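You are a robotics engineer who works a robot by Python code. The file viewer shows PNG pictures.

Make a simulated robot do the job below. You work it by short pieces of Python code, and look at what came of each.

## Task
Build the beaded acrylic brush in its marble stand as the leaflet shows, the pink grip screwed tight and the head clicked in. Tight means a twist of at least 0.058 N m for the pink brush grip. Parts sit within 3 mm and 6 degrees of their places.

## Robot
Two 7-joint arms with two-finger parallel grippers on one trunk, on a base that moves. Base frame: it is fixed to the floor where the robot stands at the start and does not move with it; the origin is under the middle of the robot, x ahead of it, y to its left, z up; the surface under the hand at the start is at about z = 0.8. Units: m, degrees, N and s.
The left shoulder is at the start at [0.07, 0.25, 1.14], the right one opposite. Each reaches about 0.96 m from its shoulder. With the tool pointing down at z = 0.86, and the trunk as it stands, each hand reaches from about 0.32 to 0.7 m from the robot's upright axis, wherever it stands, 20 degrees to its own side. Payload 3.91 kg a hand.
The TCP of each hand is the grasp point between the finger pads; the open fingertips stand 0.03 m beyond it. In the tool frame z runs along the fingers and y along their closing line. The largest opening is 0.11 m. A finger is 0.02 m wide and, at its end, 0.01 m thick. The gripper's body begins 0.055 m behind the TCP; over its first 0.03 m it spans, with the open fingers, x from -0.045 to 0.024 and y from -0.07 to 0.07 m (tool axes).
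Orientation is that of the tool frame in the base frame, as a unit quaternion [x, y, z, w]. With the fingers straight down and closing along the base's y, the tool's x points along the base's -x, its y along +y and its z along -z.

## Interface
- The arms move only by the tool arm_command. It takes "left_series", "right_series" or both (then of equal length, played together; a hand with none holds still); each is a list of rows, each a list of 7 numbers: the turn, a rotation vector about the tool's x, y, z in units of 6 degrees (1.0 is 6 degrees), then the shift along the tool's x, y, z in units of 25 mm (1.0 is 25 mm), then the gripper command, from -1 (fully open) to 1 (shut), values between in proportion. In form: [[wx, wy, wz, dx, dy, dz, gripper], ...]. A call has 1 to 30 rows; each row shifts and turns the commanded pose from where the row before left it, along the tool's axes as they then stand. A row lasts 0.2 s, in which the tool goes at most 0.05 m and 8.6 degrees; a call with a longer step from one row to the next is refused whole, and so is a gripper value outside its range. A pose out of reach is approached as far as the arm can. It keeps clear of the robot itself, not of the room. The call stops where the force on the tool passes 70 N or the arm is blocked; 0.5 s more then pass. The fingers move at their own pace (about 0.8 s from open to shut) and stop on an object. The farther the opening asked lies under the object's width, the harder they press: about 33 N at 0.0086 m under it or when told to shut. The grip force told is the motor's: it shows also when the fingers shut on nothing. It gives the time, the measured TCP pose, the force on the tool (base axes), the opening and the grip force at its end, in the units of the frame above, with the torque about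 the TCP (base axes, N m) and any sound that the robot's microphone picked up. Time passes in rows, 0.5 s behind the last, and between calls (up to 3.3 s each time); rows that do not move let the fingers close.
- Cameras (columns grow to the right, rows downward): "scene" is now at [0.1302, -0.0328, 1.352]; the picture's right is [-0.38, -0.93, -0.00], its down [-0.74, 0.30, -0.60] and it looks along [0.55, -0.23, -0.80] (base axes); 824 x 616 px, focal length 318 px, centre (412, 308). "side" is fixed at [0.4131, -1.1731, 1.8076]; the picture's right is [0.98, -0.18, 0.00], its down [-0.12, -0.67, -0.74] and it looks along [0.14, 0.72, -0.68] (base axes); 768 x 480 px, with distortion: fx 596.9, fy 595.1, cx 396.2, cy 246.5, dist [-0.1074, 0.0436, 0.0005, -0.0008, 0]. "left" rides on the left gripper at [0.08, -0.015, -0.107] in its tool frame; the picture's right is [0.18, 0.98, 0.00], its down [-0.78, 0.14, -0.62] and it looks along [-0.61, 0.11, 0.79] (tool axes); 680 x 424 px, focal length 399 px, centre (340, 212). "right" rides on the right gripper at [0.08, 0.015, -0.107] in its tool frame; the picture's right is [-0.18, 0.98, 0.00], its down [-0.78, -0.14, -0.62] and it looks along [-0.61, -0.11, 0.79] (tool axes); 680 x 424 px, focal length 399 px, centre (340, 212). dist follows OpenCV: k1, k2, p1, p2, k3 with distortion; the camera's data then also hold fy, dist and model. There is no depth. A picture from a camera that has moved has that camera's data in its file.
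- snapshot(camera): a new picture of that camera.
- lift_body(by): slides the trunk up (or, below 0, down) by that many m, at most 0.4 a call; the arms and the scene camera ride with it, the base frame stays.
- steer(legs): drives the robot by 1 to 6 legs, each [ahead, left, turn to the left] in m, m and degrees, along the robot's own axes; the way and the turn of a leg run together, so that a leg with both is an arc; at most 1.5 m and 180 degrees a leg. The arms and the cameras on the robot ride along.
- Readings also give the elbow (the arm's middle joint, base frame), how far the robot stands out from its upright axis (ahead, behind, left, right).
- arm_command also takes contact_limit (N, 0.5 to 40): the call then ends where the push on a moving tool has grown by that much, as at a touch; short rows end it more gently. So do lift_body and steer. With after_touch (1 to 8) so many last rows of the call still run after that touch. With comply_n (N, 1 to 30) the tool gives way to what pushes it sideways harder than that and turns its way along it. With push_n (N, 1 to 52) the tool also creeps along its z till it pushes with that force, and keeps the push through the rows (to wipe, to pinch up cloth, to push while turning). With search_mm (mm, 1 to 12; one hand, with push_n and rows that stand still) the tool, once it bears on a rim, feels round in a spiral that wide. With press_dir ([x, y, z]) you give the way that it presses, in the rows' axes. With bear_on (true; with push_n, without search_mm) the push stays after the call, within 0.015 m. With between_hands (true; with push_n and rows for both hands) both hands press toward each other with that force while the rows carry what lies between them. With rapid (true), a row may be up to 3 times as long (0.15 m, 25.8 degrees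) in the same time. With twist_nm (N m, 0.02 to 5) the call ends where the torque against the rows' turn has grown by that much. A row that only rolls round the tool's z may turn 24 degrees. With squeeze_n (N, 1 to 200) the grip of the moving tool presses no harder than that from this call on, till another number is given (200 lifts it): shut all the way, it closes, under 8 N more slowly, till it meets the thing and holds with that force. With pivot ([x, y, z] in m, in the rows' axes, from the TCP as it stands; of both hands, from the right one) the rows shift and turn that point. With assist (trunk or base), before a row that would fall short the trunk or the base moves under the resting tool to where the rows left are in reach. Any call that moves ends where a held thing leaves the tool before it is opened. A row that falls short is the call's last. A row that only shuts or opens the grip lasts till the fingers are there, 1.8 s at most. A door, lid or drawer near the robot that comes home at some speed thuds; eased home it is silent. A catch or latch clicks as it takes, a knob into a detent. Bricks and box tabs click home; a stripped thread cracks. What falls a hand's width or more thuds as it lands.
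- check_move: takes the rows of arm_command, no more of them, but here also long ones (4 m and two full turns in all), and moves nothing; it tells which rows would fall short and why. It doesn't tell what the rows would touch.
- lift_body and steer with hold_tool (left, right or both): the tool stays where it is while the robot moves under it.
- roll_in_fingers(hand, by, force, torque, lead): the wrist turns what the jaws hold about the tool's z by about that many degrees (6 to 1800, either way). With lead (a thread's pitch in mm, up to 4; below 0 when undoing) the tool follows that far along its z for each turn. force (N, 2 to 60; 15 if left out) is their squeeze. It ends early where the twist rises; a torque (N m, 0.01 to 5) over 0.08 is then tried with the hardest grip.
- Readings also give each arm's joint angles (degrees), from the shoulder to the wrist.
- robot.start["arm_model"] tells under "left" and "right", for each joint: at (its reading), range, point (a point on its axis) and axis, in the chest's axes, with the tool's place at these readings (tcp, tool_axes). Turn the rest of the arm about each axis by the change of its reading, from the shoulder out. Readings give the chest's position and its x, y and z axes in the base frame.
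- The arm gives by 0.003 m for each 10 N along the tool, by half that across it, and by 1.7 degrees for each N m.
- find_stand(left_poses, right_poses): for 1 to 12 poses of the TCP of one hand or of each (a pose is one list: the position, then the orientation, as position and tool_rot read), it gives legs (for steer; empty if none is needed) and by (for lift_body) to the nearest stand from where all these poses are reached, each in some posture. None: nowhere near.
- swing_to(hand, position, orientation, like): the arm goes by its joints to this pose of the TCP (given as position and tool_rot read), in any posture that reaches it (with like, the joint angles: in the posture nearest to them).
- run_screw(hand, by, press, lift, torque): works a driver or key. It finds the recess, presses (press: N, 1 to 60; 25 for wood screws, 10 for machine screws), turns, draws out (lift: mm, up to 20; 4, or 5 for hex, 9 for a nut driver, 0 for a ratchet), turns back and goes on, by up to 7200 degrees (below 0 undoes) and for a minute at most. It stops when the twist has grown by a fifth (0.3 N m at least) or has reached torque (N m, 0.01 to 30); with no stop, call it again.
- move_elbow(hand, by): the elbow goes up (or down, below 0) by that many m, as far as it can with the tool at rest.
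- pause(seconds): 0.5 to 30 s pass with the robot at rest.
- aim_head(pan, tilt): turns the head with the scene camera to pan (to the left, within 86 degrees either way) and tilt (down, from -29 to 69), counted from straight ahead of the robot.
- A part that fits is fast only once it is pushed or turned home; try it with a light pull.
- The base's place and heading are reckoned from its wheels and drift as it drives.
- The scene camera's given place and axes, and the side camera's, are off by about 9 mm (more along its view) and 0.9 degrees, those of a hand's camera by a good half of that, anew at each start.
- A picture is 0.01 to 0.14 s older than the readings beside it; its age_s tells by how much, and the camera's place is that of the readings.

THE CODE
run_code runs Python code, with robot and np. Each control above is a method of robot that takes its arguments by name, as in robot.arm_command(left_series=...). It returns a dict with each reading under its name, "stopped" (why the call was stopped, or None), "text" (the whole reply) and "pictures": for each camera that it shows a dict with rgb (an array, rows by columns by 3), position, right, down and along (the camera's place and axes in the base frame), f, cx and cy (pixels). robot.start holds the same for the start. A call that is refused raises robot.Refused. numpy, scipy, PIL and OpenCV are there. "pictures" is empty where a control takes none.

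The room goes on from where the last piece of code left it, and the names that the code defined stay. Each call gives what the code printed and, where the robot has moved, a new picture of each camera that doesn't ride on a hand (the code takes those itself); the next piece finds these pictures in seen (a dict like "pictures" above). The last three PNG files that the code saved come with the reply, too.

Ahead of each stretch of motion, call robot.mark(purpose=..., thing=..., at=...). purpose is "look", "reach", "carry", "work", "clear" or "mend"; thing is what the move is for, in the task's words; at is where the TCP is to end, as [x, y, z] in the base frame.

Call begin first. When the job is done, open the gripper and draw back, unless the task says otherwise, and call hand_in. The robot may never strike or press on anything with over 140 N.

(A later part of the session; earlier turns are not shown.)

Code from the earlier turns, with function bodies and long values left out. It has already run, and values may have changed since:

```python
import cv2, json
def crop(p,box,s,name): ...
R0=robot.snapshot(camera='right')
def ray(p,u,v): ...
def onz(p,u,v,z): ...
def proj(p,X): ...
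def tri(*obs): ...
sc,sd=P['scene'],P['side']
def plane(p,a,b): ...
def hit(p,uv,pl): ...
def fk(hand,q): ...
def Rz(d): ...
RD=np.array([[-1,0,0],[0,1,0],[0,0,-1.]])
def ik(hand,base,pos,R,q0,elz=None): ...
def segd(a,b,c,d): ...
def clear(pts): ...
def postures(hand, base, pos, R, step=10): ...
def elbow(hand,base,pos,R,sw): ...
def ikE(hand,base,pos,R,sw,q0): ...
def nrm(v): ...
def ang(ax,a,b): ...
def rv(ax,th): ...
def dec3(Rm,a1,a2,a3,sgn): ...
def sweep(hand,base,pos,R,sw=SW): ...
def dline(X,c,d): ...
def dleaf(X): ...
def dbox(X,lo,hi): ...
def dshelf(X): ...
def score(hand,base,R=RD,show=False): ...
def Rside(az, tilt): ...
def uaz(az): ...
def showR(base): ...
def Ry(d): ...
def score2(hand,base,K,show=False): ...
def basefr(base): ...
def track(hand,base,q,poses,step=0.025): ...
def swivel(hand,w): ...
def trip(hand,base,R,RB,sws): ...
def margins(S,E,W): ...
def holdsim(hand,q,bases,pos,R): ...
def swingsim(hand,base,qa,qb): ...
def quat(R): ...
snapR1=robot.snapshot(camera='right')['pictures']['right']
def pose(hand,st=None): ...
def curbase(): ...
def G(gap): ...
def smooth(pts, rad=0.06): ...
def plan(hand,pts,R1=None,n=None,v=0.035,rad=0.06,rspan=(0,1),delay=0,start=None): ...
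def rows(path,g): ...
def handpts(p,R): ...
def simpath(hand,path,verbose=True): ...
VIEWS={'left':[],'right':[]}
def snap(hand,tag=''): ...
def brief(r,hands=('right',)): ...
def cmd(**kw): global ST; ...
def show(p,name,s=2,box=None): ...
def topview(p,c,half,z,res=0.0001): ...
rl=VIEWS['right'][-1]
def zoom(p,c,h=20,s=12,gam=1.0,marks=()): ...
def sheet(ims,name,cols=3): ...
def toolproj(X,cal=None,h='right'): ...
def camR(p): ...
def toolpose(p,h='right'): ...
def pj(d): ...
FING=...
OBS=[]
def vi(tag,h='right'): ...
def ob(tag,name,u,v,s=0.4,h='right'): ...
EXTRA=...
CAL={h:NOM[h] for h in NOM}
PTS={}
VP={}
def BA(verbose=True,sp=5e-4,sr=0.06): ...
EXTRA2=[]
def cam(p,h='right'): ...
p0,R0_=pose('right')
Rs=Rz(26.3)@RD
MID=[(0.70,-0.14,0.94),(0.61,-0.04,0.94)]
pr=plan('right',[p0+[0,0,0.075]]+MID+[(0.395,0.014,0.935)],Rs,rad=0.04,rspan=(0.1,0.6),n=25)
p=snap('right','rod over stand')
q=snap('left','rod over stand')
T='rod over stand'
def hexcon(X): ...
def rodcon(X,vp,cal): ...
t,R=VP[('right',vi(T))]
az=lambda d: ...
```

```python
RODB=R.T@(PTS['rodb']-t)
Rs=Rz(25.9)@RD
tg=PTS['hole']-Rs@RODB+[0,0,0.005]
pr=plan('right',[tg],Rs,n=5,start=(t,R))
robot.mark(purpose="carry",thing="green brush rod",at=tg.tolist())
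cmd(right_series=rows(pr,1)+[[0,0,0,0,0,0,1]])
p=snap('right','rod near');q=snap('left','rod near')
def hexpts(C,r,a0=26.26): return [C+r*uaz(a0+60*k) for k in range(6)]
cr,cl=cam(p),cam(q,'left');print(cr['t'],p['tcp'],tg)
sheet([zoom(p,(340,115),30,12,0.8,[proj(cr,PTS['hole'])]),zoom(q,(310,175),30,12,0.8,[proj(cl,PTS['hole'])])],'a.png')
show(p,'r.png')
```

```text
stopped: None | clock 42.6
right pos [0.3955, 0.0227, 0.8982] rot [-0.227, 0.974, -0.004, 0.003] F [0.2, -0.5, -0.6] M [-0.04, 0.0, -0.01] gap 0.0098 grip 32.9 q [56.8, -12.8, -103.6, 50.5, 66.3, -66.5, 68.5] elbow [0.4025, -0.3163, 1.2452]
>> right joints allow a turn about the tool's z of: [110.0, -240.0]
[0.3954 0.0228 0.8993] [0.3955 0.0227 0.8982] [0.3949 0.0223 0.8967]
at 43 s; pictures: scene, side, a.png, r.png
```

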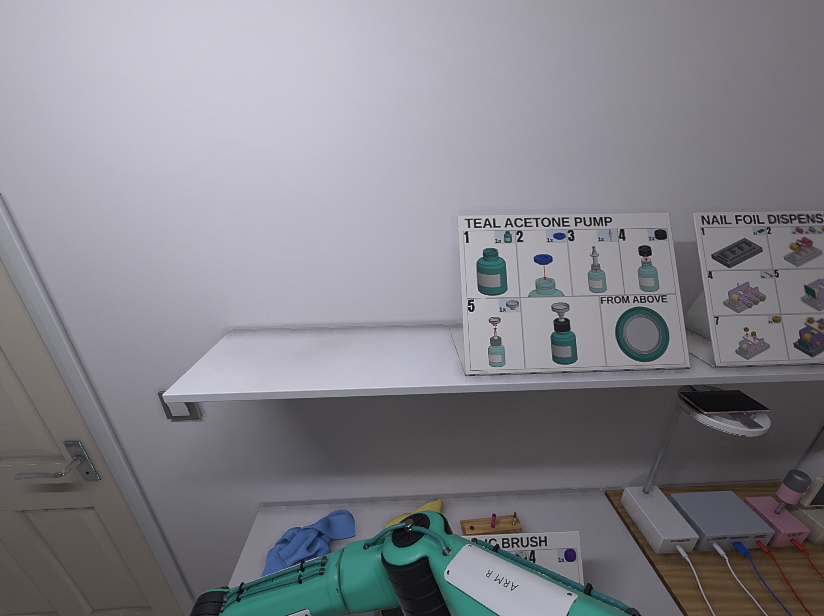

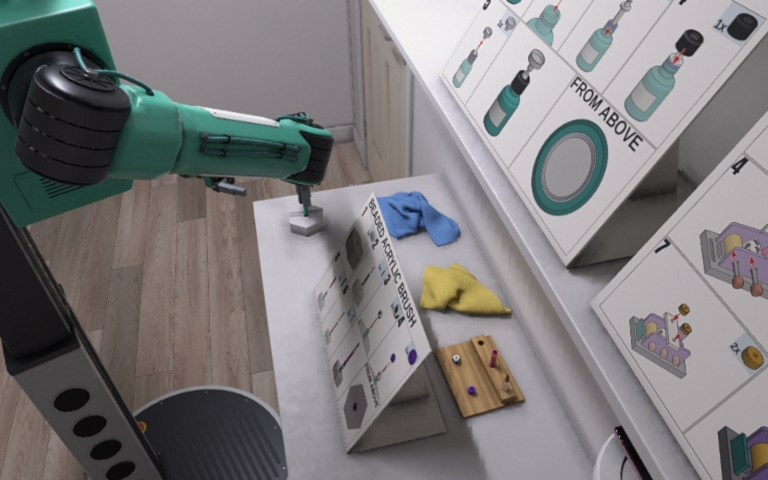

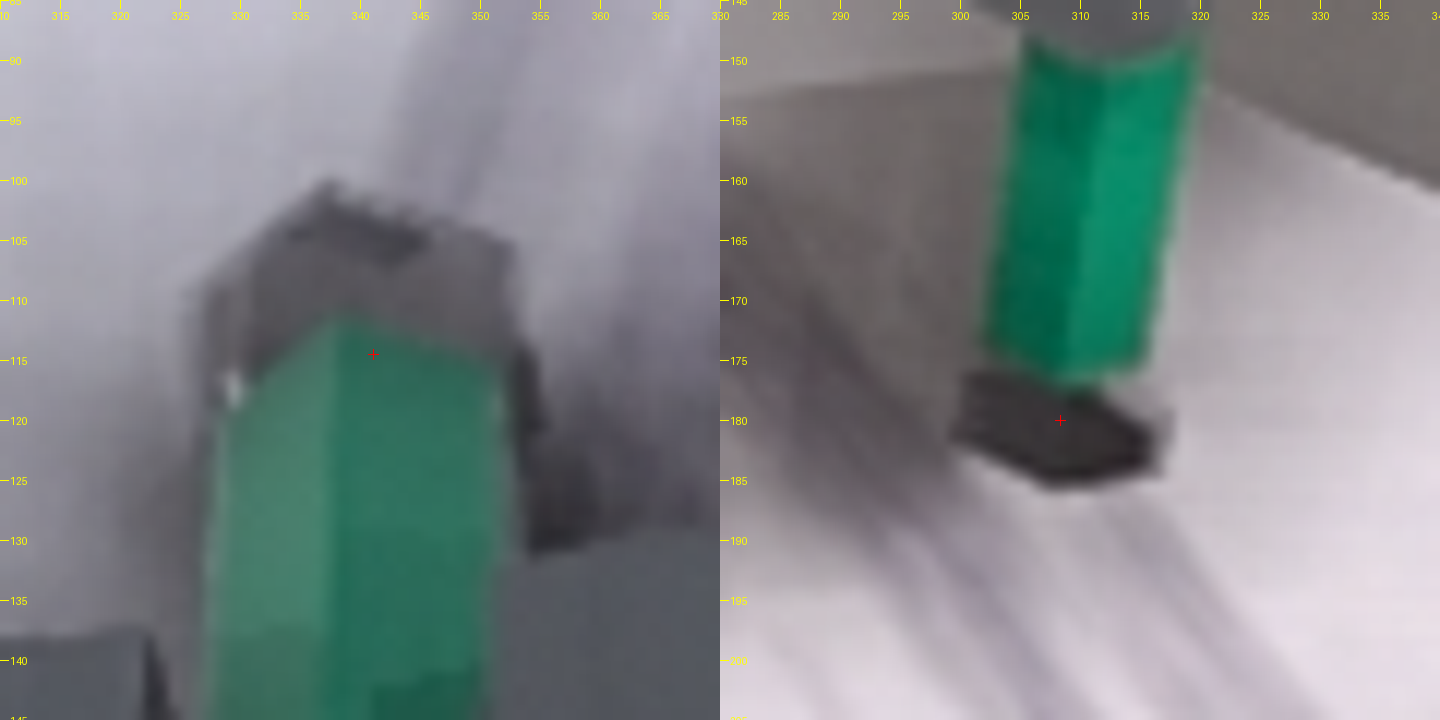

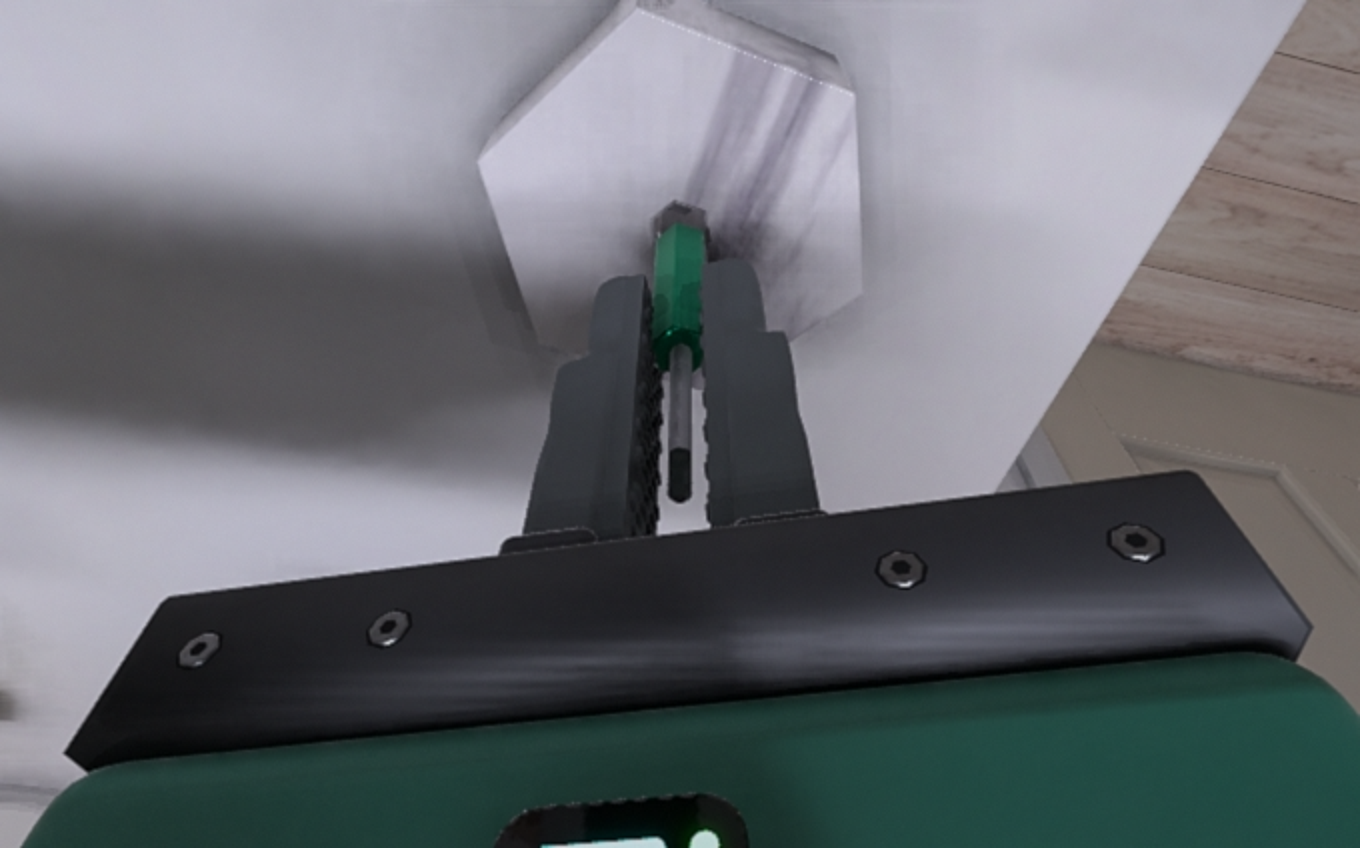

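```python
def down(dz,n,g,R=None):
    R=pose('right')[1] if R is None else R
    return [[0,0,0,*(R.T@np.array([0,0,-dz/n])/0.025).tolist(),g]]*n
robot.mark(purpose="carry",thing="green brush rod",at=(tg-[0,0,0.026]).tolist())
cmd(right_series=down(0.032,10,1),contact_limit=6)
p=snap('right','rod in');q=snap('left','rod in')
sheet([zoom(p,(340,140),50,7,0.8),zoom(q,(310,160),50,7,0.8)],'a.png')
```

```text
stopped: stopped in row 5 (right hand): the force on the tool changed by as much as was asked; the commanded pose now lies on the row's line, as far along as the tool got | clock 44.1
right pos [0.3958, 0.0244, 0.8894] rot [-0.223, 0.975, -0.003, -0.001] F [-0.2, -1.3, -0.2] M [-0.06, 0.05, -0.03] gap 0.0098 grip 33.6 q [55.8, -13.5, -103.3, 48.2, 66.1, -65.9, 67.6] elbow [0.3963, -0.3134, 1.2374]
>> right joints allow a turn about the tool's z of: [110.0, -240.0]
>> stopped in row 5 (right hand): the force on the tool changed by as much as was asked; the commanded pose now lies on the row's line, as far along as the tool got
at 44 s; pictures: scene, side, a.png
```

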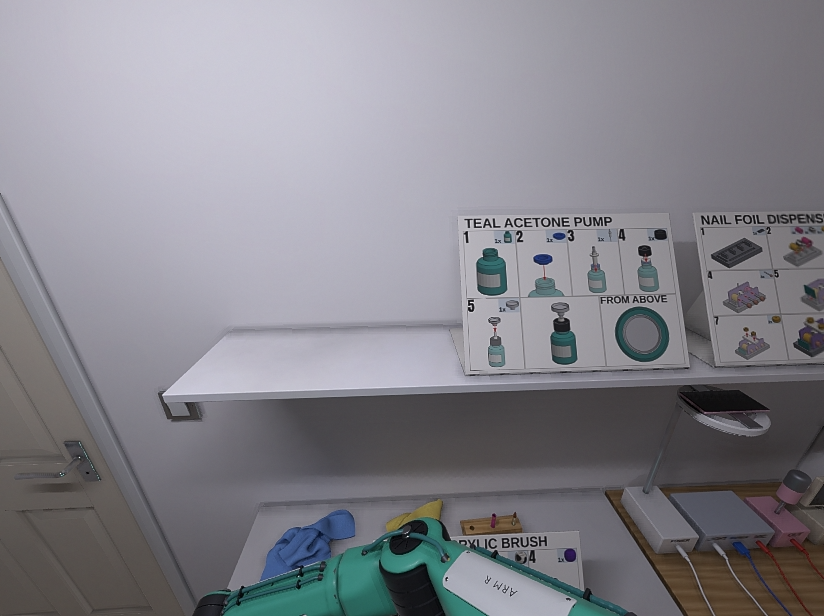

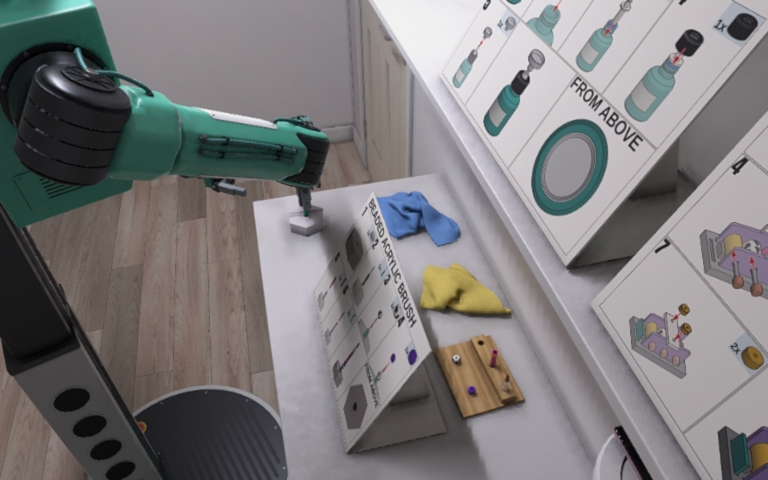

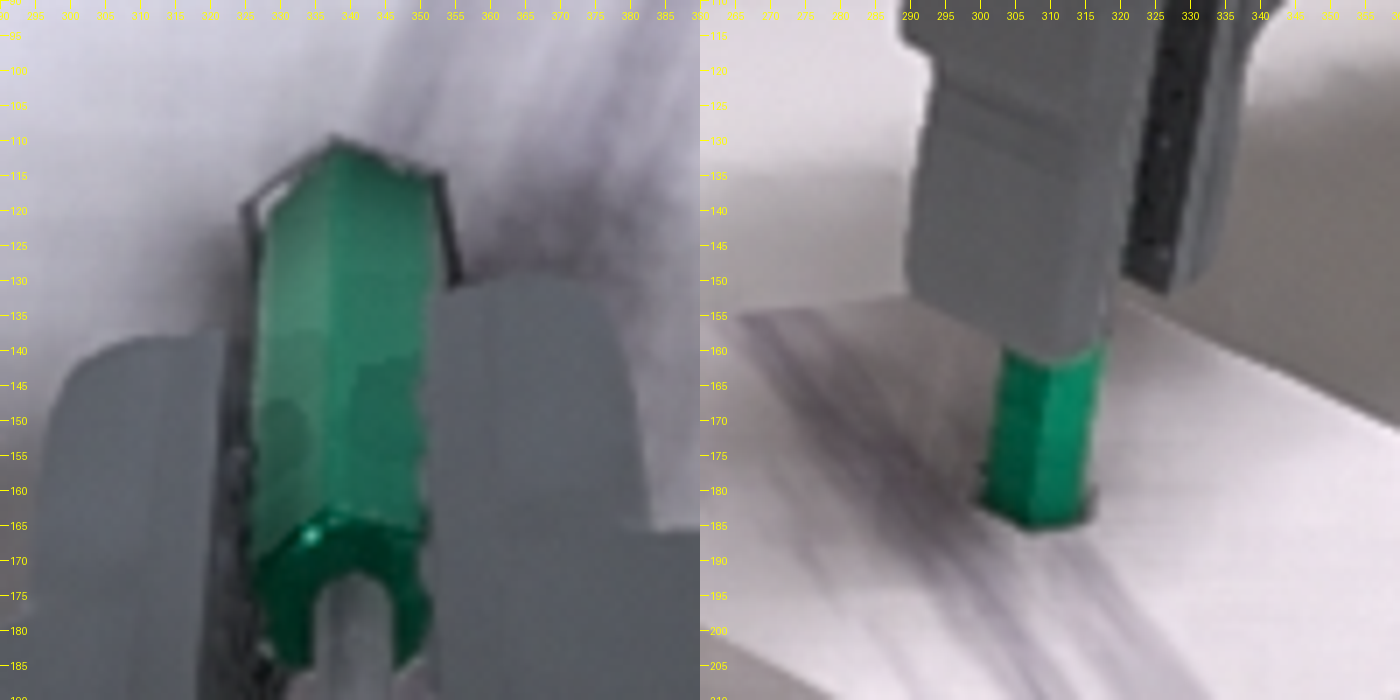

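```python
def wrow(d,g,R=None):
    R=pose('right')[1] if R is None else R
    return [0,0,0,*(R.T@np.array(d)/0.025).tolist(),g]
cmd(right_series=[wrow([-0.0002,-0.0009,-0.001],1)]+down(0.024,10,1),contact_limit=8)
p=snap('right','rod in2');q=snap('left','rod in2')
sheet([zoom(p,(340,160),50,7,0.8),zoom(q,(310,160),50,7,0.8)],'a.png')
```

```text
stopped: None | clock 46.5
right pos [0.3957, 0.0223, 0.8677] rot [-0.222, 0.975, -0.002, 0.0] F [-1.3, 1.1, 6.8] M [0.03, 0.03, 0.0] gap 0.0098 grip 32.6 q [53.5, -15.0, -103.3, 43.3, 65.5, -63.7, 65.0] elbow [0.3787, -0.3065, 1.2299]
>> right joints allow a turn about the tool's z of: [110.0, -230.0]
at 47 s; pictures: scene, side, a.png
```

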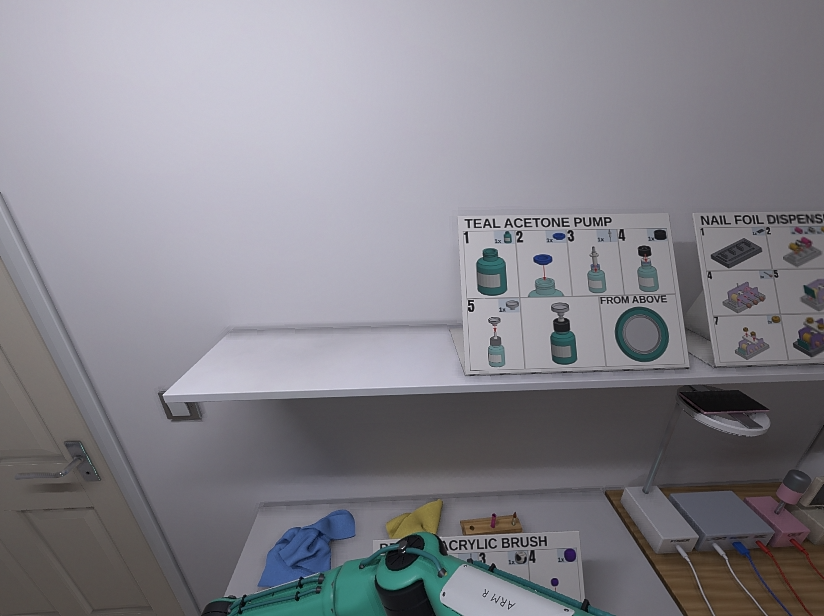

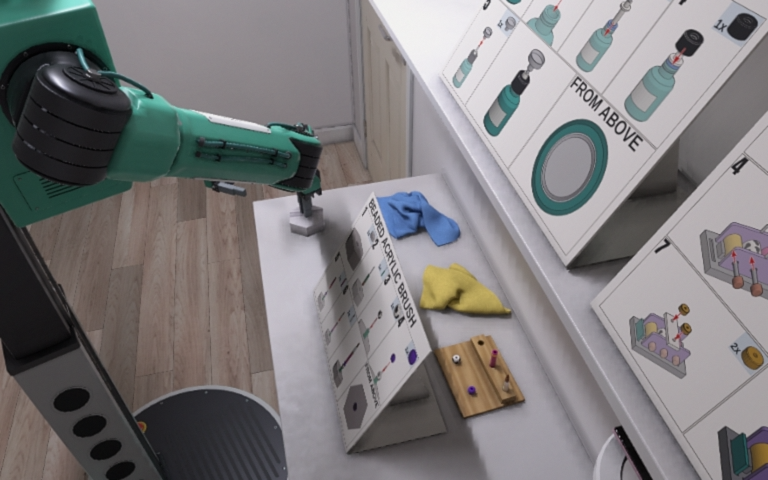

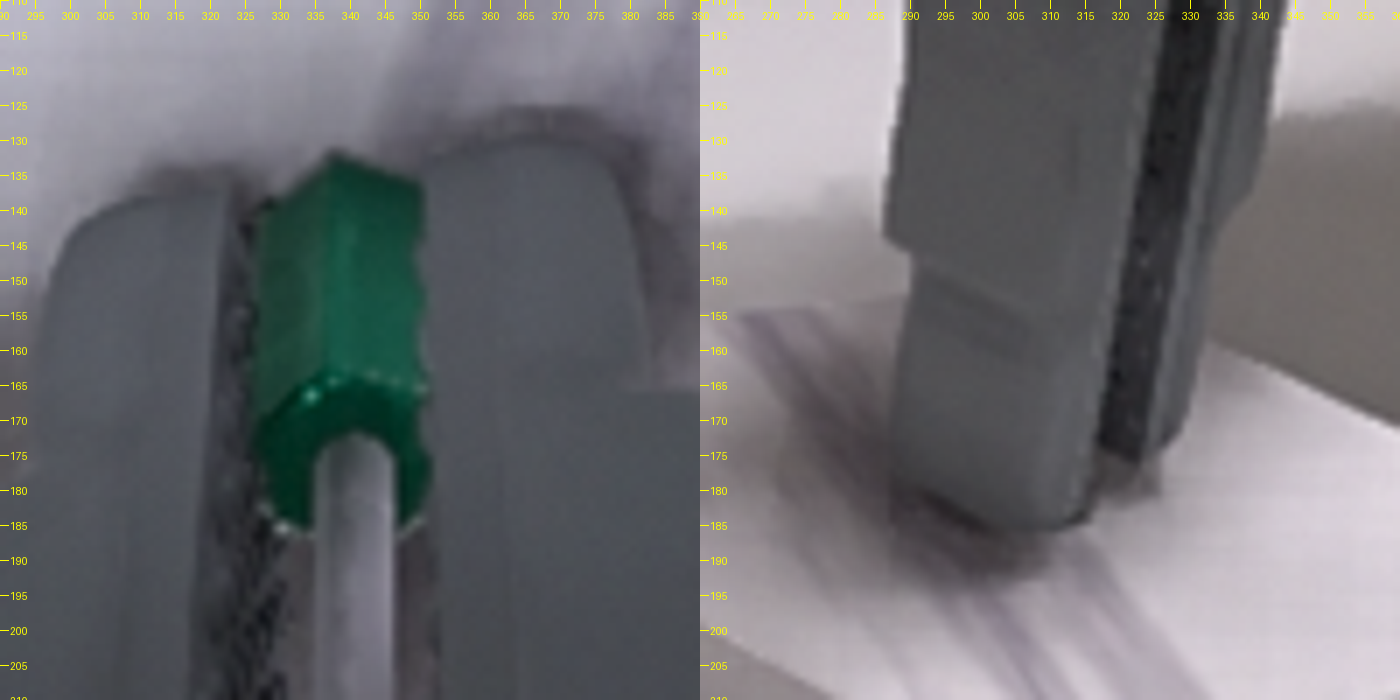

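```python
robot.mark(purpose="work",thing="green brush rod",at=[0.3957,0.0223,0.867])
cmd(right_series=down(0.003,2,1),contact_limit=10)
p=snap('right','rod pressed');q=snap('left','rod pressed')
def shift(a,b,box):
    f=lambda p:cv2.cvtColor(p['rgb'],cv2.COLOR_RGB2GRAY).astype('f4')[box[1]:box[3],box[0]:box[2]]
    W=np.eye(2,3,dtype='f4');cv2.findTransformECC(f(a),f(b),W,cv2.MOTION_TRANSLATION,(3,100,1e-6),None,3);return W[:,2]
print('fingers in left cam',shift(VIEWS['left'][-2],q,(280,110,345,190)),'stand',shift(VIEWS['left'][-2],q,(240,195,370,260)))
print('rod in right cam',shift(VIEWS['right'][-2],p,(328,155,352,190)),'stand',shift(VIEWS['right'][-2],p,(210,30,460,120)))
```

```text
stopped: stopped in row 2 (right hand): the force on the tool changed by as much as was asked; the commanded pose now lies on the row's line, as far along as the tool got | clock 47.8
right pos [0.3957, 0.0227, 0.8678] rot [-0.222, 0.975, -0.003, 0.0] F [-1.8, 0.2, 0.7] M [-0.04, 0.04, 0.04] gap 0.0098 grip 33.2 q [53.4, -15.2, -103.1, 43.1, 65.4, -64.0, 64.9] elbow [0.3773, -0.3072, 1.2293]
>> right joints allow a turn about the tool's z of: [110.0, -230.0]
>> stopped in row 2 (right hand): the force on the tool changed by as much as was asked; the commanded pose now lies on the row's line, as far along as the tool got
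fingers in left cam [-0.5459  0.1296] stand [-0.0184  0.0757]
rod in right cam [-0.0066  0.011 ] stand [-0.7551 -0.2874]
at 48 s; pictures: scene, side
```

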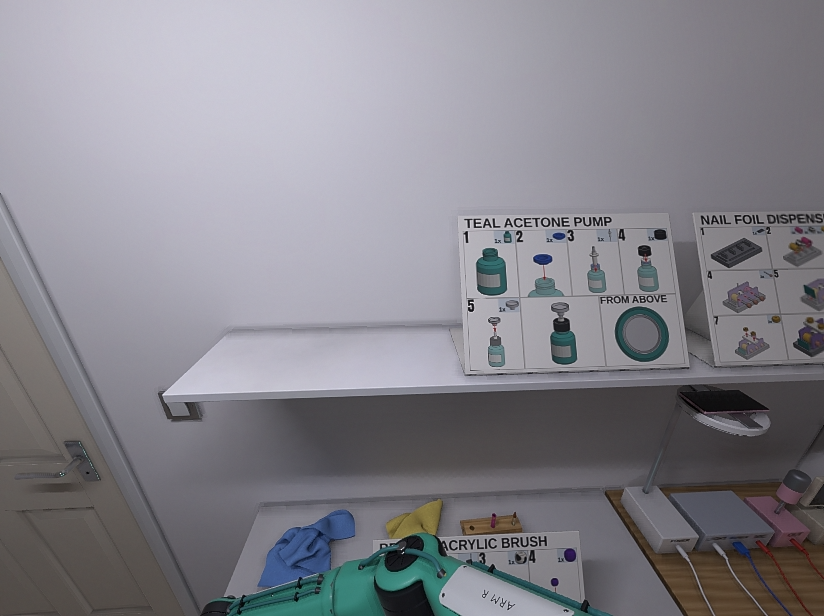

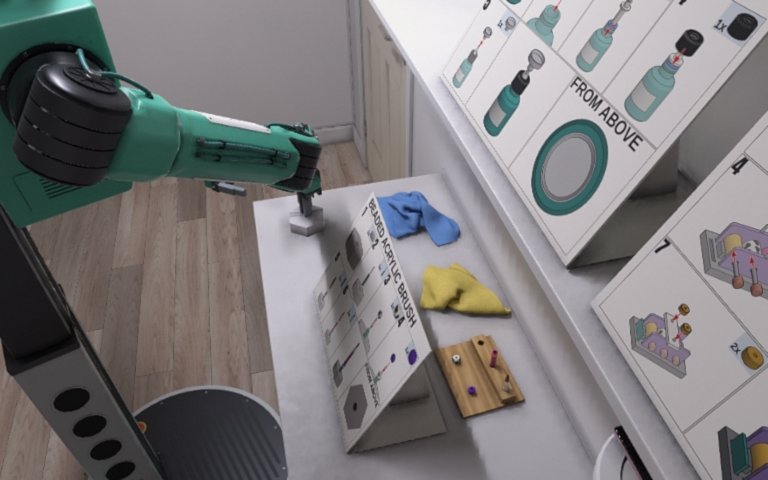

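```python
c=cam(rl)
b1=onz(c,133.6,7.2,0.819);b2=onz(c,16.4,52,0.819);print(b1,b2)
sheet([zoom(rl,(137,15),25,12,0.8),zoom(rl,(25,50),25,12,0.8)],'a.png')
p0,R0_=pose('right');R56=Rz(56.3)@RD
def handpts(p,R):
    L=[(x,y,z) for x in(-.045,.03) for y in(-.085,0,.085) for z in(-.055,-.12)]+[(0,y,.03) for y in(-.04,.04)]+[(.12,y,z) for y in(-.01,.04) for z in(-.09,-.135)]+[(.09,y,-.16) for y in(-.02,.05)]
    return np.array(L)@R.T+p
pr=plan('right',[np.r_[p0[:2],0.94],(0.61,-0.03,0.94),(0.70,-0.14,0.935),(0.695,-0.38,0.915),(b1[0]+0.005,b1[1]+0.005,0.885)],R56,rad=0.04,rspan=(0.45,0.9),n=27)
simpath('right',pr)
pr2=pr+[(np.r_[b1[:2],0.8385],R56)];simpath('right',pr2)
pr2=pr+[(np.r_[b2[:2],0.8385],R56)];simpath('right',pr2);
```

```text
[ 0.6629 -0.4788  0.819 ] [ 0.6729 -0.5582  0.819 ]
right 27 rows; end q [ 56.  46. -97.  71.  76. -54.  -3.] elbow [ 0.476 -0.699  1.299] swivel 75; arm-leaflet 0.046 arm-shelf 0.068 hand-leaflet 0.029 hand-shelf/wall 0.045 err 0.0000
right 28 rows; end q [ 53.  42. -97.  64.  77. -49.  -6.] elbow [ 0.471 -0.681  1.273] swivel 74; arm-leaflet 0.015 arm-shelf 0.068 hand-leaflet 0.029 hand-shelf/wall 0.045 err 0.0000
right 28 rows; end q [ 51.  48. -96.  62.  81. -47. -15.] elbow [ 0.457 -0.719  1.283] swivel 69; arm-leaflet 0.016 arm-shelf 0.068 hand-leaflet 0.029 hand-shelf/wall 0.045 err 0.0000
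at 48 s; pictures: a.png
```

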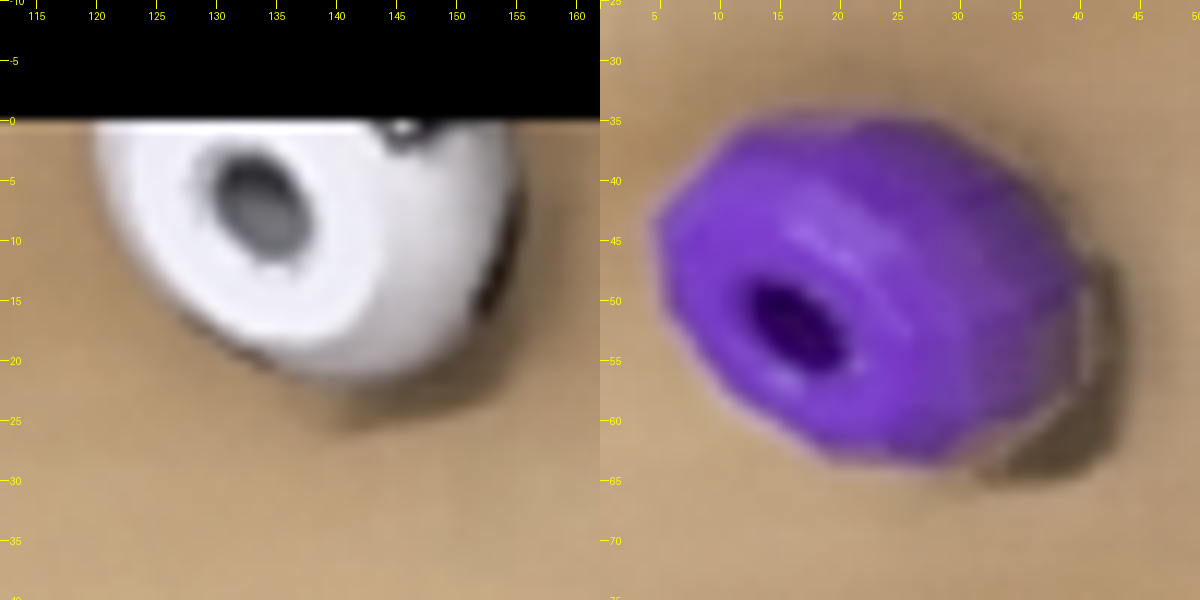

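```python
r0p=dict(R0['pictures']['right']);c0=cam(r0p);c1=cam(dict(snapR1));cl=cam(VIEWS['left'][1],'left')
# correct the side camera's direction by points that the hand cameras measured
known=[(PTS['tip0'],(484.4,322)),(PTS['pink0'],(495.2,352.5)),(PTS['trayB'],(524.7,400)),(PTS['hole'],(306.2,215.5))]
for X,uv in known: print(proj(sd,X)-uv)
off=np.mean([proj(sd,X)-uv for X,uv in known],0)
BL=onz(cl,493.5,166.3,0.8);BR=onz(cl,640,119,0.8);print('BL',BL,onz(c1,680-690/2,424-775/2,0.8),'BR',BR,onz(sd,348+off[0],453+off[1],0.8))
pl_=plane(c0,(200,265),(470,222))
for uv in((372,190),(402,270),(432,350)): print('top',hit(sd,np.array(uv)+off,pl_))
e=nrm(BR-BL);pe=(BL,e);print('left edge',hit(cl,(488.5,0),pe),hit(c1,(680-617/2,424-322/2),pe),hit(sd,np.array((372,190))+off,pe))
show(r0p,'a.png',3,(100,180,560,300))
```

```text
[-2.2658  3.0752]
[-2.2642  4.2617]
[-1.2757  4.3585]
[-2.8784  2.2159]
BL [ 0.3932 -0.2238  0.8   ] [ 0.3917 -0.2178  0.8   ] BR [ 0.4189 -0.6596  0.8   ] [ 0.4207 -0.6352  0.8   ]
top [ 0.5361 -0.2293  1.0789]
top [ 0.5545 -0.4522  1.0685]
top [ 0.5688 -0.6254  1.0605]
left edge [ 0.4776 -0.2188  0.951 ] [ 0.5539 -0.2143  0.923 ] [ 0.538  -0.2152  1.068 ]
at 48 s; pictures: a.png
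```

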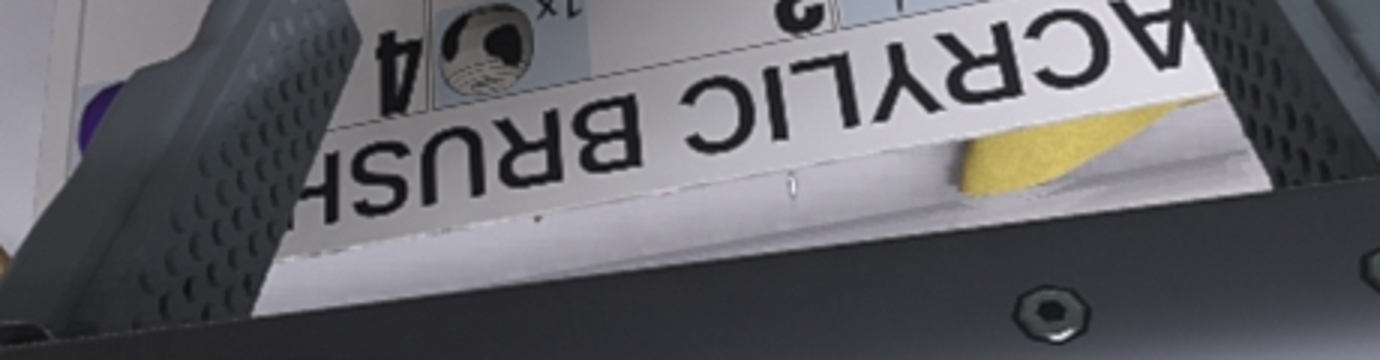

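```python
pr=plan('right',[np.r_[p0[:2],0.94],(0.61,-0.03,0.94),(0.70,-0.14,0.935),(0.70,-0.38,0.91),(b1[0]+0.004,b1[1]+0.004,0.875)],R56,rad=0.04,rspan=(0.4,0.85),n=27)
simpath('right',pr)
robot.mark(purpose="clear",thing="green brush rod",at=[p0[0],p0[1],0.94])
cmd(right_series=[[0,0,0,0,0,0,G(0.034)]])
p=snap('right','rod free')
robot.mark(purpose="reach",thing="patterned bead",at=pr[-1][0].tolist())
cmd(right_series=rows(pr,G(0.034))+[[0,0,0,0,0,0,G(0.034)]])
p=snap('right','over b1');show(p,'r.png');q=snap('left','rod alone');show(q,'l.png',6,(240,70,400,260))
print(toolpose(p)[0],pr[-1][0])
```

```text
right 27 rows; end q [ 55.  45. -97.  69.  76. -53.  -4.] elbow [ 0.475 -0.695  1.293] swivel 75; arm-leaflet 0.040 arm-shelf 0.069 hand-leaflet 0.033 hand-shelf/wall 0.042 err 0.0000
stopped: None | clock 48.3
right pos [0.3966, 0.0239, 0.8672] rot [-0.222, 0.975, -0.004, 0.0] F [0.1, 0.2, -0.3] M [-0.03, 0.03, -0.01] gap 0.0339 grip 0.0 q [53.4, -15.0, -103.1, 43.2, 65.4, -64.1, 64.9] elbow [0.3766, -0.3095, 1.2309]
>> right joints allow a turn about the tool's z of: [110.0, -230.0]
stopped: None | clock 54.7
right pos [0.6676, -0.4743, 0.8723] rot [-0.474, 0.88, 0.003, 0.001] F [-0.3, 0.3, 0.5] M [0.0, 0.02, 0.02] gap 0.0339 grip 0.1 q [54.6, 45.4, -95.3, 68.9, 75.3, -52.8, -4.6] elbow [0.4712, -0.6938, 1.2883]
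>> right joints allow a turn about the tool's z of: [180.0, -170.0]
[ 0.6674 -0.4737  0.8729] [ 0.6669 -0.4748  0.875 ]
at 55 s; pictures: scene, side, r.png, l.png
```

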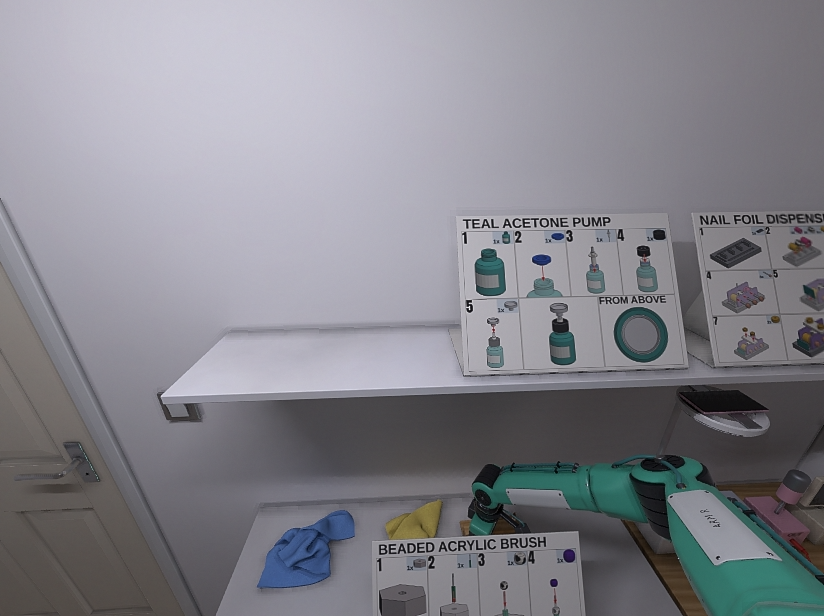

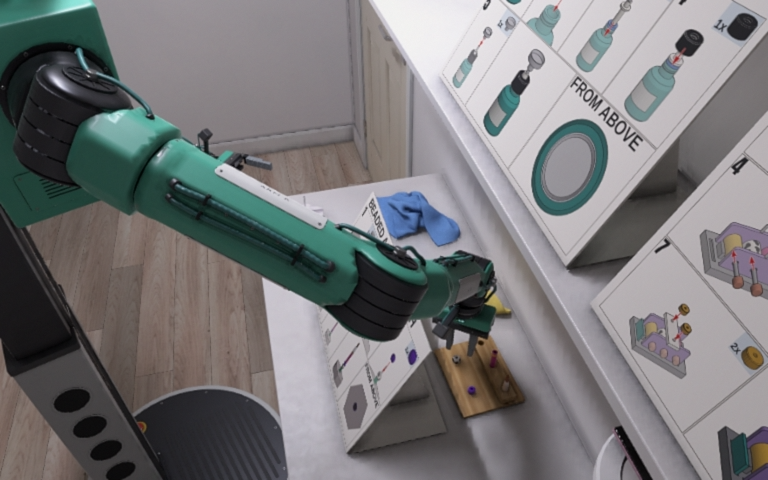

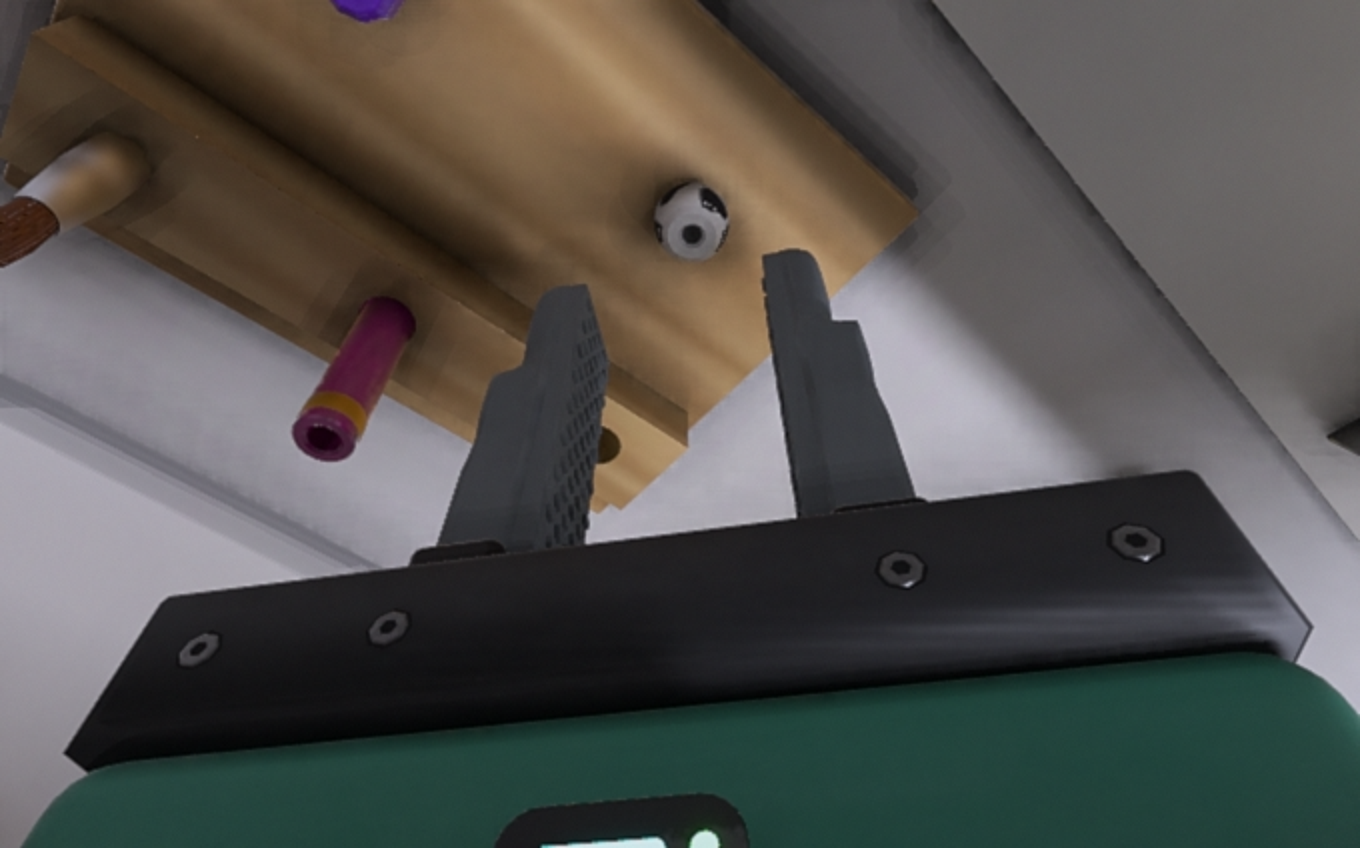

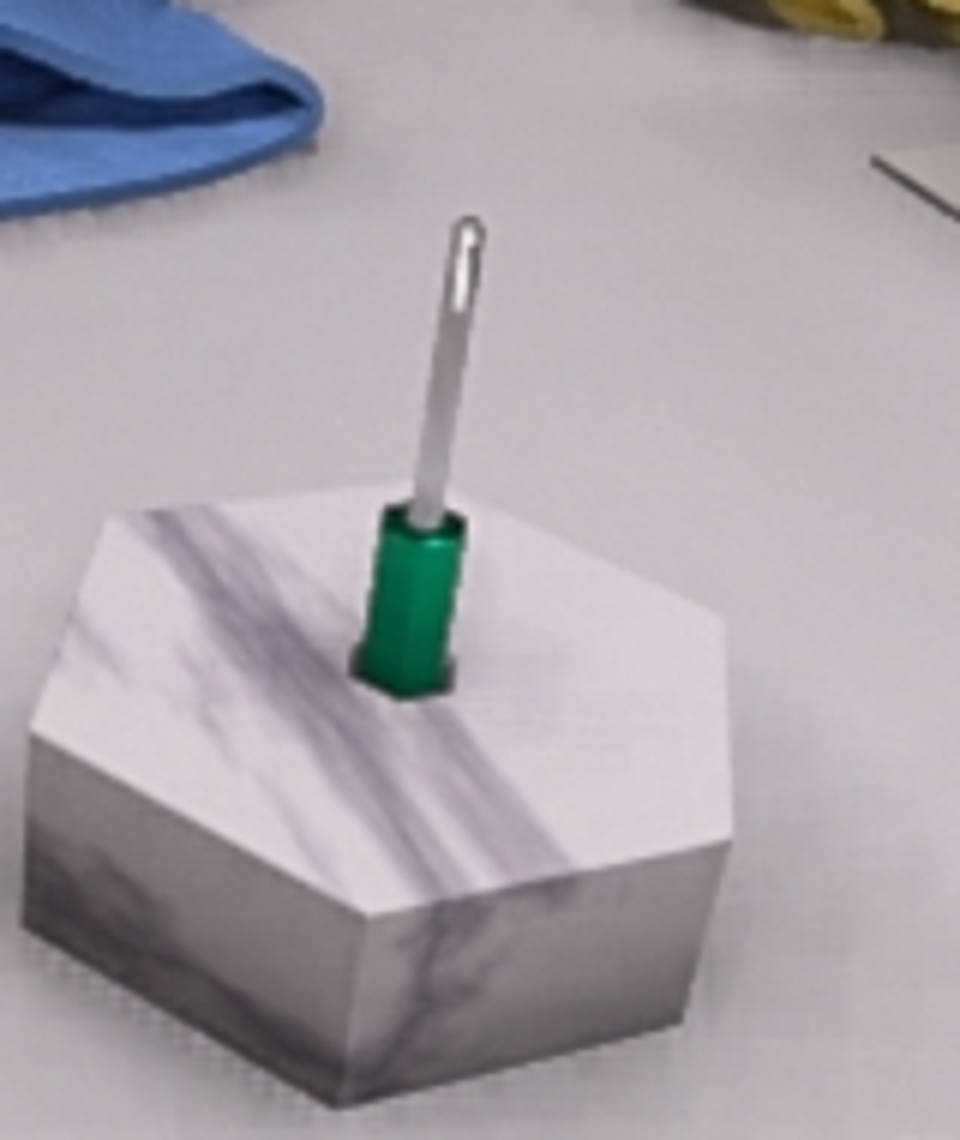

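```python
c=cam(p)
sheet([zoom(p,cc,22,8,0.6,[proj(c,PTS[n])] if n else []) for cc,n in[((346,112),None),((162,218),'pink0'),((344,214),'rackT'),((311,250),'trayA'),((458,106),None),((184,10),None),((344,208),'rackB'),((25,15),None)]],'a.png',4)
sheet([zoom(p,(346,112),25,18,0.6)],'b.png')
```

```text
at 55 s; pictures: a.png, b.png
```

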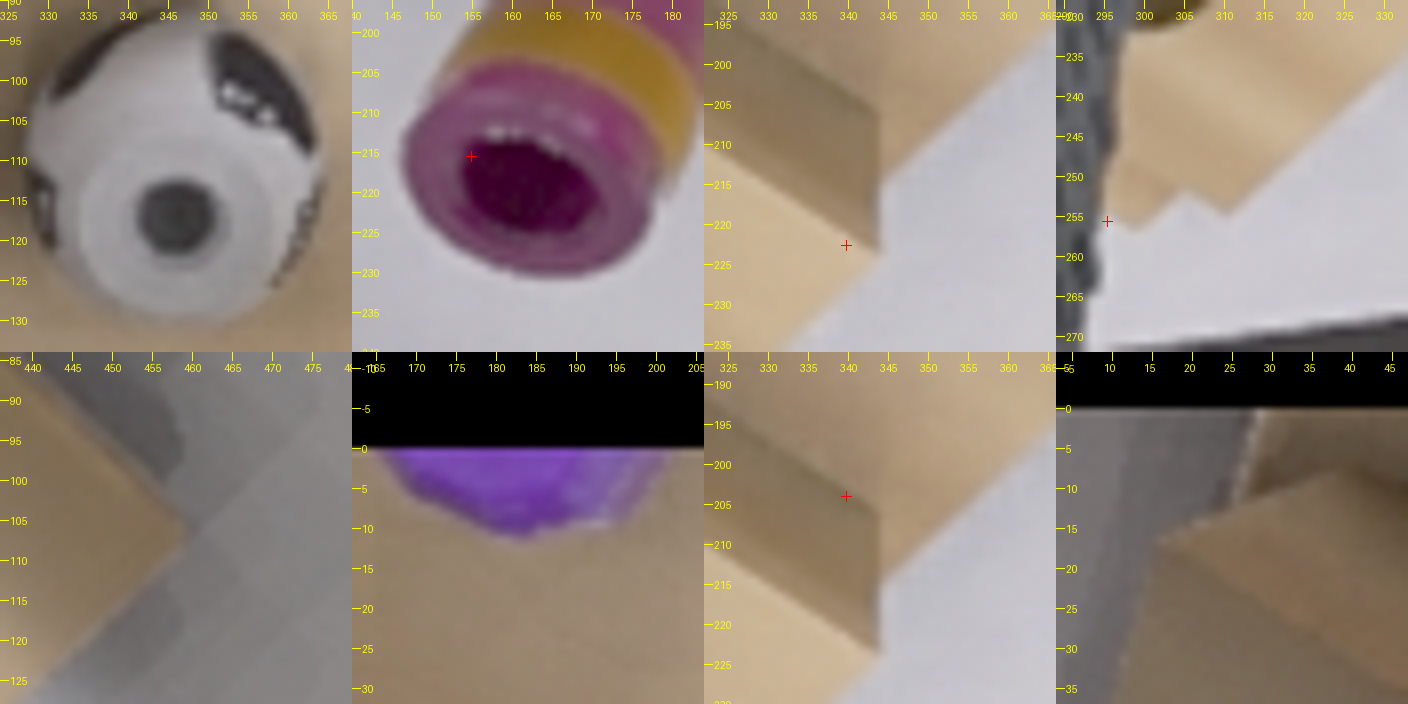

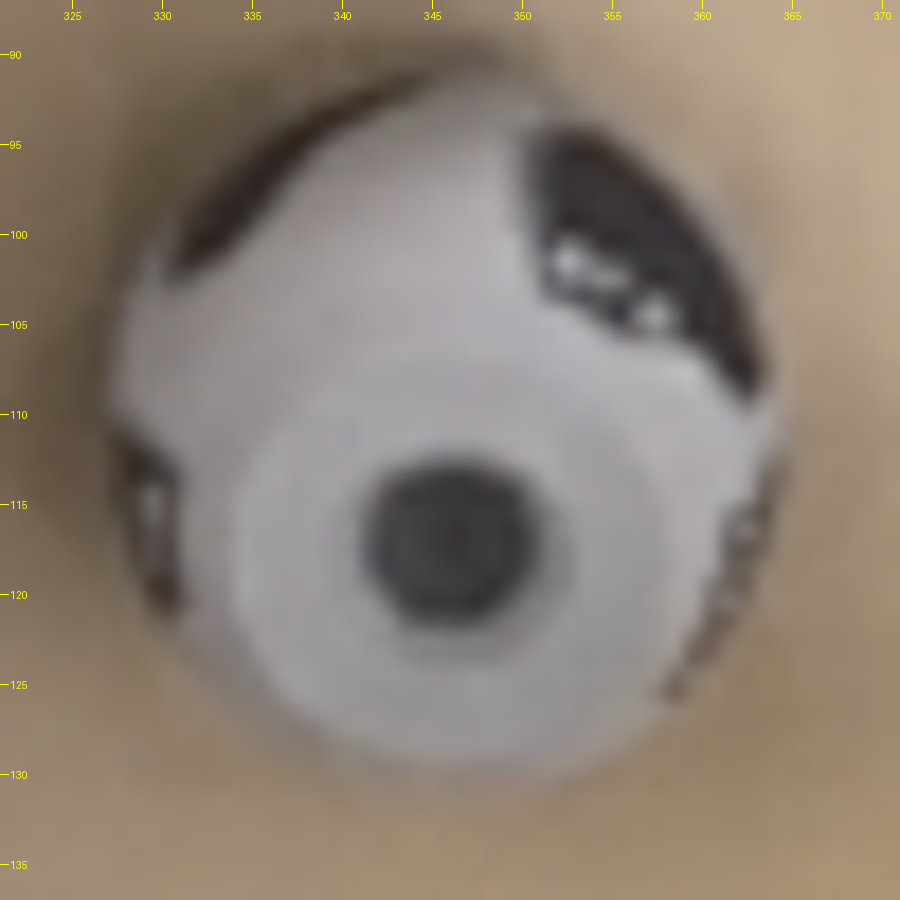

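```python
T='over b1'
for n,u,v,s_ in[('pink0',162.2,219.2,.4),('rackT',344,223.7,.4),('rackB',344,206,.6),('trayA',298.8,257,.6),('b1',346.2,117.7,.4),('rackC',15.5,16.5,.8)]: ob(T,n,u,v,s_)
ob('lane','b1',133.4,7.4,.4);ob('lane','rackC',16,140.5,.8)
EXTRA.append(lambda X:[(X['rackC'][2]-X['rackT'][2])/2e-4])
s=BA(sp=8e-4,sr=0.15)
t,R=VP[('right',vi(T))];print(t,R[:,2],'bead in tool',R.T@(PTS['b1']-t))
c=cam(p);print('bead dia',37.6/399.3*((PTS['b1']-[0,0,.007]-c['position'])@c['along']),'hole',10.2/399.3*((PTS['b1']-c['position'])@c['along']))
```

```text
cost 53.4 n 104
cal [ 2.12  0.51 -5.71  0.42 -0.31  0.02  4.86 -0.99 -0.26  0.38 -0.17  0.06
 -0.33  0.64] 
 sd [0.56 0.46 0.5  0.14 0.19 0.1  0.61 0.73 0.5  0.21 0.22 0.14 0.15 0.1 ]
  view left rod over stand [ 0.4   0.    0.74  0.13 -0.03  0.  ]
  view right corner [ 0.15 -0.12  0.33 -0.08 -0.06  0.02]
  view right lane [-0.29  0.56  0.55 -0.02  0.    0.01]
  view right over rod [ 0.26  0.26 -0.87 -0.03  0.03 -0.  ]
  view right at rod [-0.93  0.71  0.1   0.03 -0.02 -0.02]
  view right rod over stand [-0.4  -0.   -0.89 -0.04  0.02  0.02]
  view right over b1 [ 0.81 -1.41 -0.12  0.04 -0.   -0.05]
   B146 [0.3538 0.0499 0.8002] [0.76 0.67 0.81]
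   B206 [0.3505 0.0005 0.8002] [0.77 0.72 0.81]
   B86 [0.3981 0.0717 0.8002] [0.85 0.69 0.81]
   V146 [0.3537 0.0499 0.8316] [0.75 0.67 0.75]
   V206 [0.3505 0.0005 0.8316] [0.76 0.71 0.75]
   V26 [0.4393 0.0442 0.8316] [0.94 0.72 0.75]
   V266 [ 0.3917 -0.0271  0.8316] [0.85 0.75 0.75]
   V326 [ 0.4361 -0.0052  0.8316] [0.95 0.75 0.75]
   V86 [0.3981 0.0718 0.8316] [0.84 0.68 0.75]
   b1 [ 0.6622 -0.4778  0.8206] [0.54 0.49 1.03]
   cloth [ 0.8175 -0.3658  0.8089] [2.67 1.3  3.5 ]
   head0 [ 0.7351 -0.5725  0.8714] [1.04 1.16 1.55]
   hole [0.3949 0.0224 0.8316] [0.83 0.69 0.75]
   pink0 [ 0.7278 -0.5123  0.8665] [0.64 0.51 0.87]
   rackB [ 0.704  -0.4348  0.8068] [0.58 0.51 1.11]
   rackC [ 0.723  -0.5939  0.8226] [0.8  0.86 1.04]
   rackT [ 0.704  -0.4348  0.8226] [0.57 0.5  1.02]
   rb146 [0.3888 0.0169 0.8761] [0.78 0.66 0.67]
   rb206 [0.3885 0.0109 0.8761] [0.79 0.66 0.67]
   rb266 [0.3935 0.0077 0.8761] [0.8  0.67 0.67]
   rb86 [0.3941 0.0196 0.8761] [0.79 0.67 0.67]
   rodb [0.3938 0.0136 0.8761] [0.79 0.66 0.67]
   sh0 [ 0.721  -0.4528  0.8528] [0.58 0.44 0.86]
   tip0 [ 0.7211 -0.4527  0.8931] [0.58 0.44 0.75]
   trayA [ 0.7524 -0.4246  0.8067] [0.72 0.57 1.11]
   trayB [ 0.7721 -0.5924  0.8067] [0.92 0.93 1.13]
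[ 0.6682 -0.4751  0.8728] [-0.0008  0.0062 -1.    ] bead in tool [0.0058 0.0033 0.0521]
bead dia 0.01719510301309851 hole 0.004524907673712321
at 55 s; pictures: none, as the robot has not moved
```

```python
g=np.r_[PTS['b1'][:2],PTS['b1'][2]-0.007-0.004+0.03]
pr=plan('right',[g+[0,0,0.018],g],R56,n=5,rad=0.012,start=(t,R))
simpath('right',pr)
robot.mark(purpose="reach",thing="patterned bead",at=g.tolist())
cmd(right_series=rows(pr,G(0.03))+[[0,0,0,0,0,0,G(0.03)]])
p=snap('right','at b1');c=cam(p);print(c['t'],g)
sheet([zoom(p,(340,160),40,12,0.6,[(*toolproj([0,0,z],CAL['right']),'cyan') for z in(0.019,0.026)])],'a.png');show(p,'r.png')
```

```text
right 5 rows; end q [ 52.  43. -96.  64.  76. -50.  -6.] elbow [ 0.469 -0.682  1.271] swivel 75; arm-leaflet 0.014 arm-shelf 0.105 hand-leaflet 0.035 hand-shelf/wall 0.083 err 0.0000
stopped: None | clock 56.0
right pos [0.6617, -0.4752, 0.8391] rot [-0.474, 0.88, -0.001, -0.002] F [-0.1, 0.0, -0.4] M [0.04, 0.0, 0.03] gap 0.0296 grip 0.1 q [51.8, 42.7, -95.1, 64.1, 75.1, -50.6, -6.0] elbow [0.4668, -0.681, 1.2705]
>> right joints allow a turn about the tool's z of: [180.0, -160.0]
[ 0.6611 -0.4754  0.8406] [ 0.6622 -0.4778  0.8396]
at 56 s; pictures: scene, side, a.png, r.png
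```

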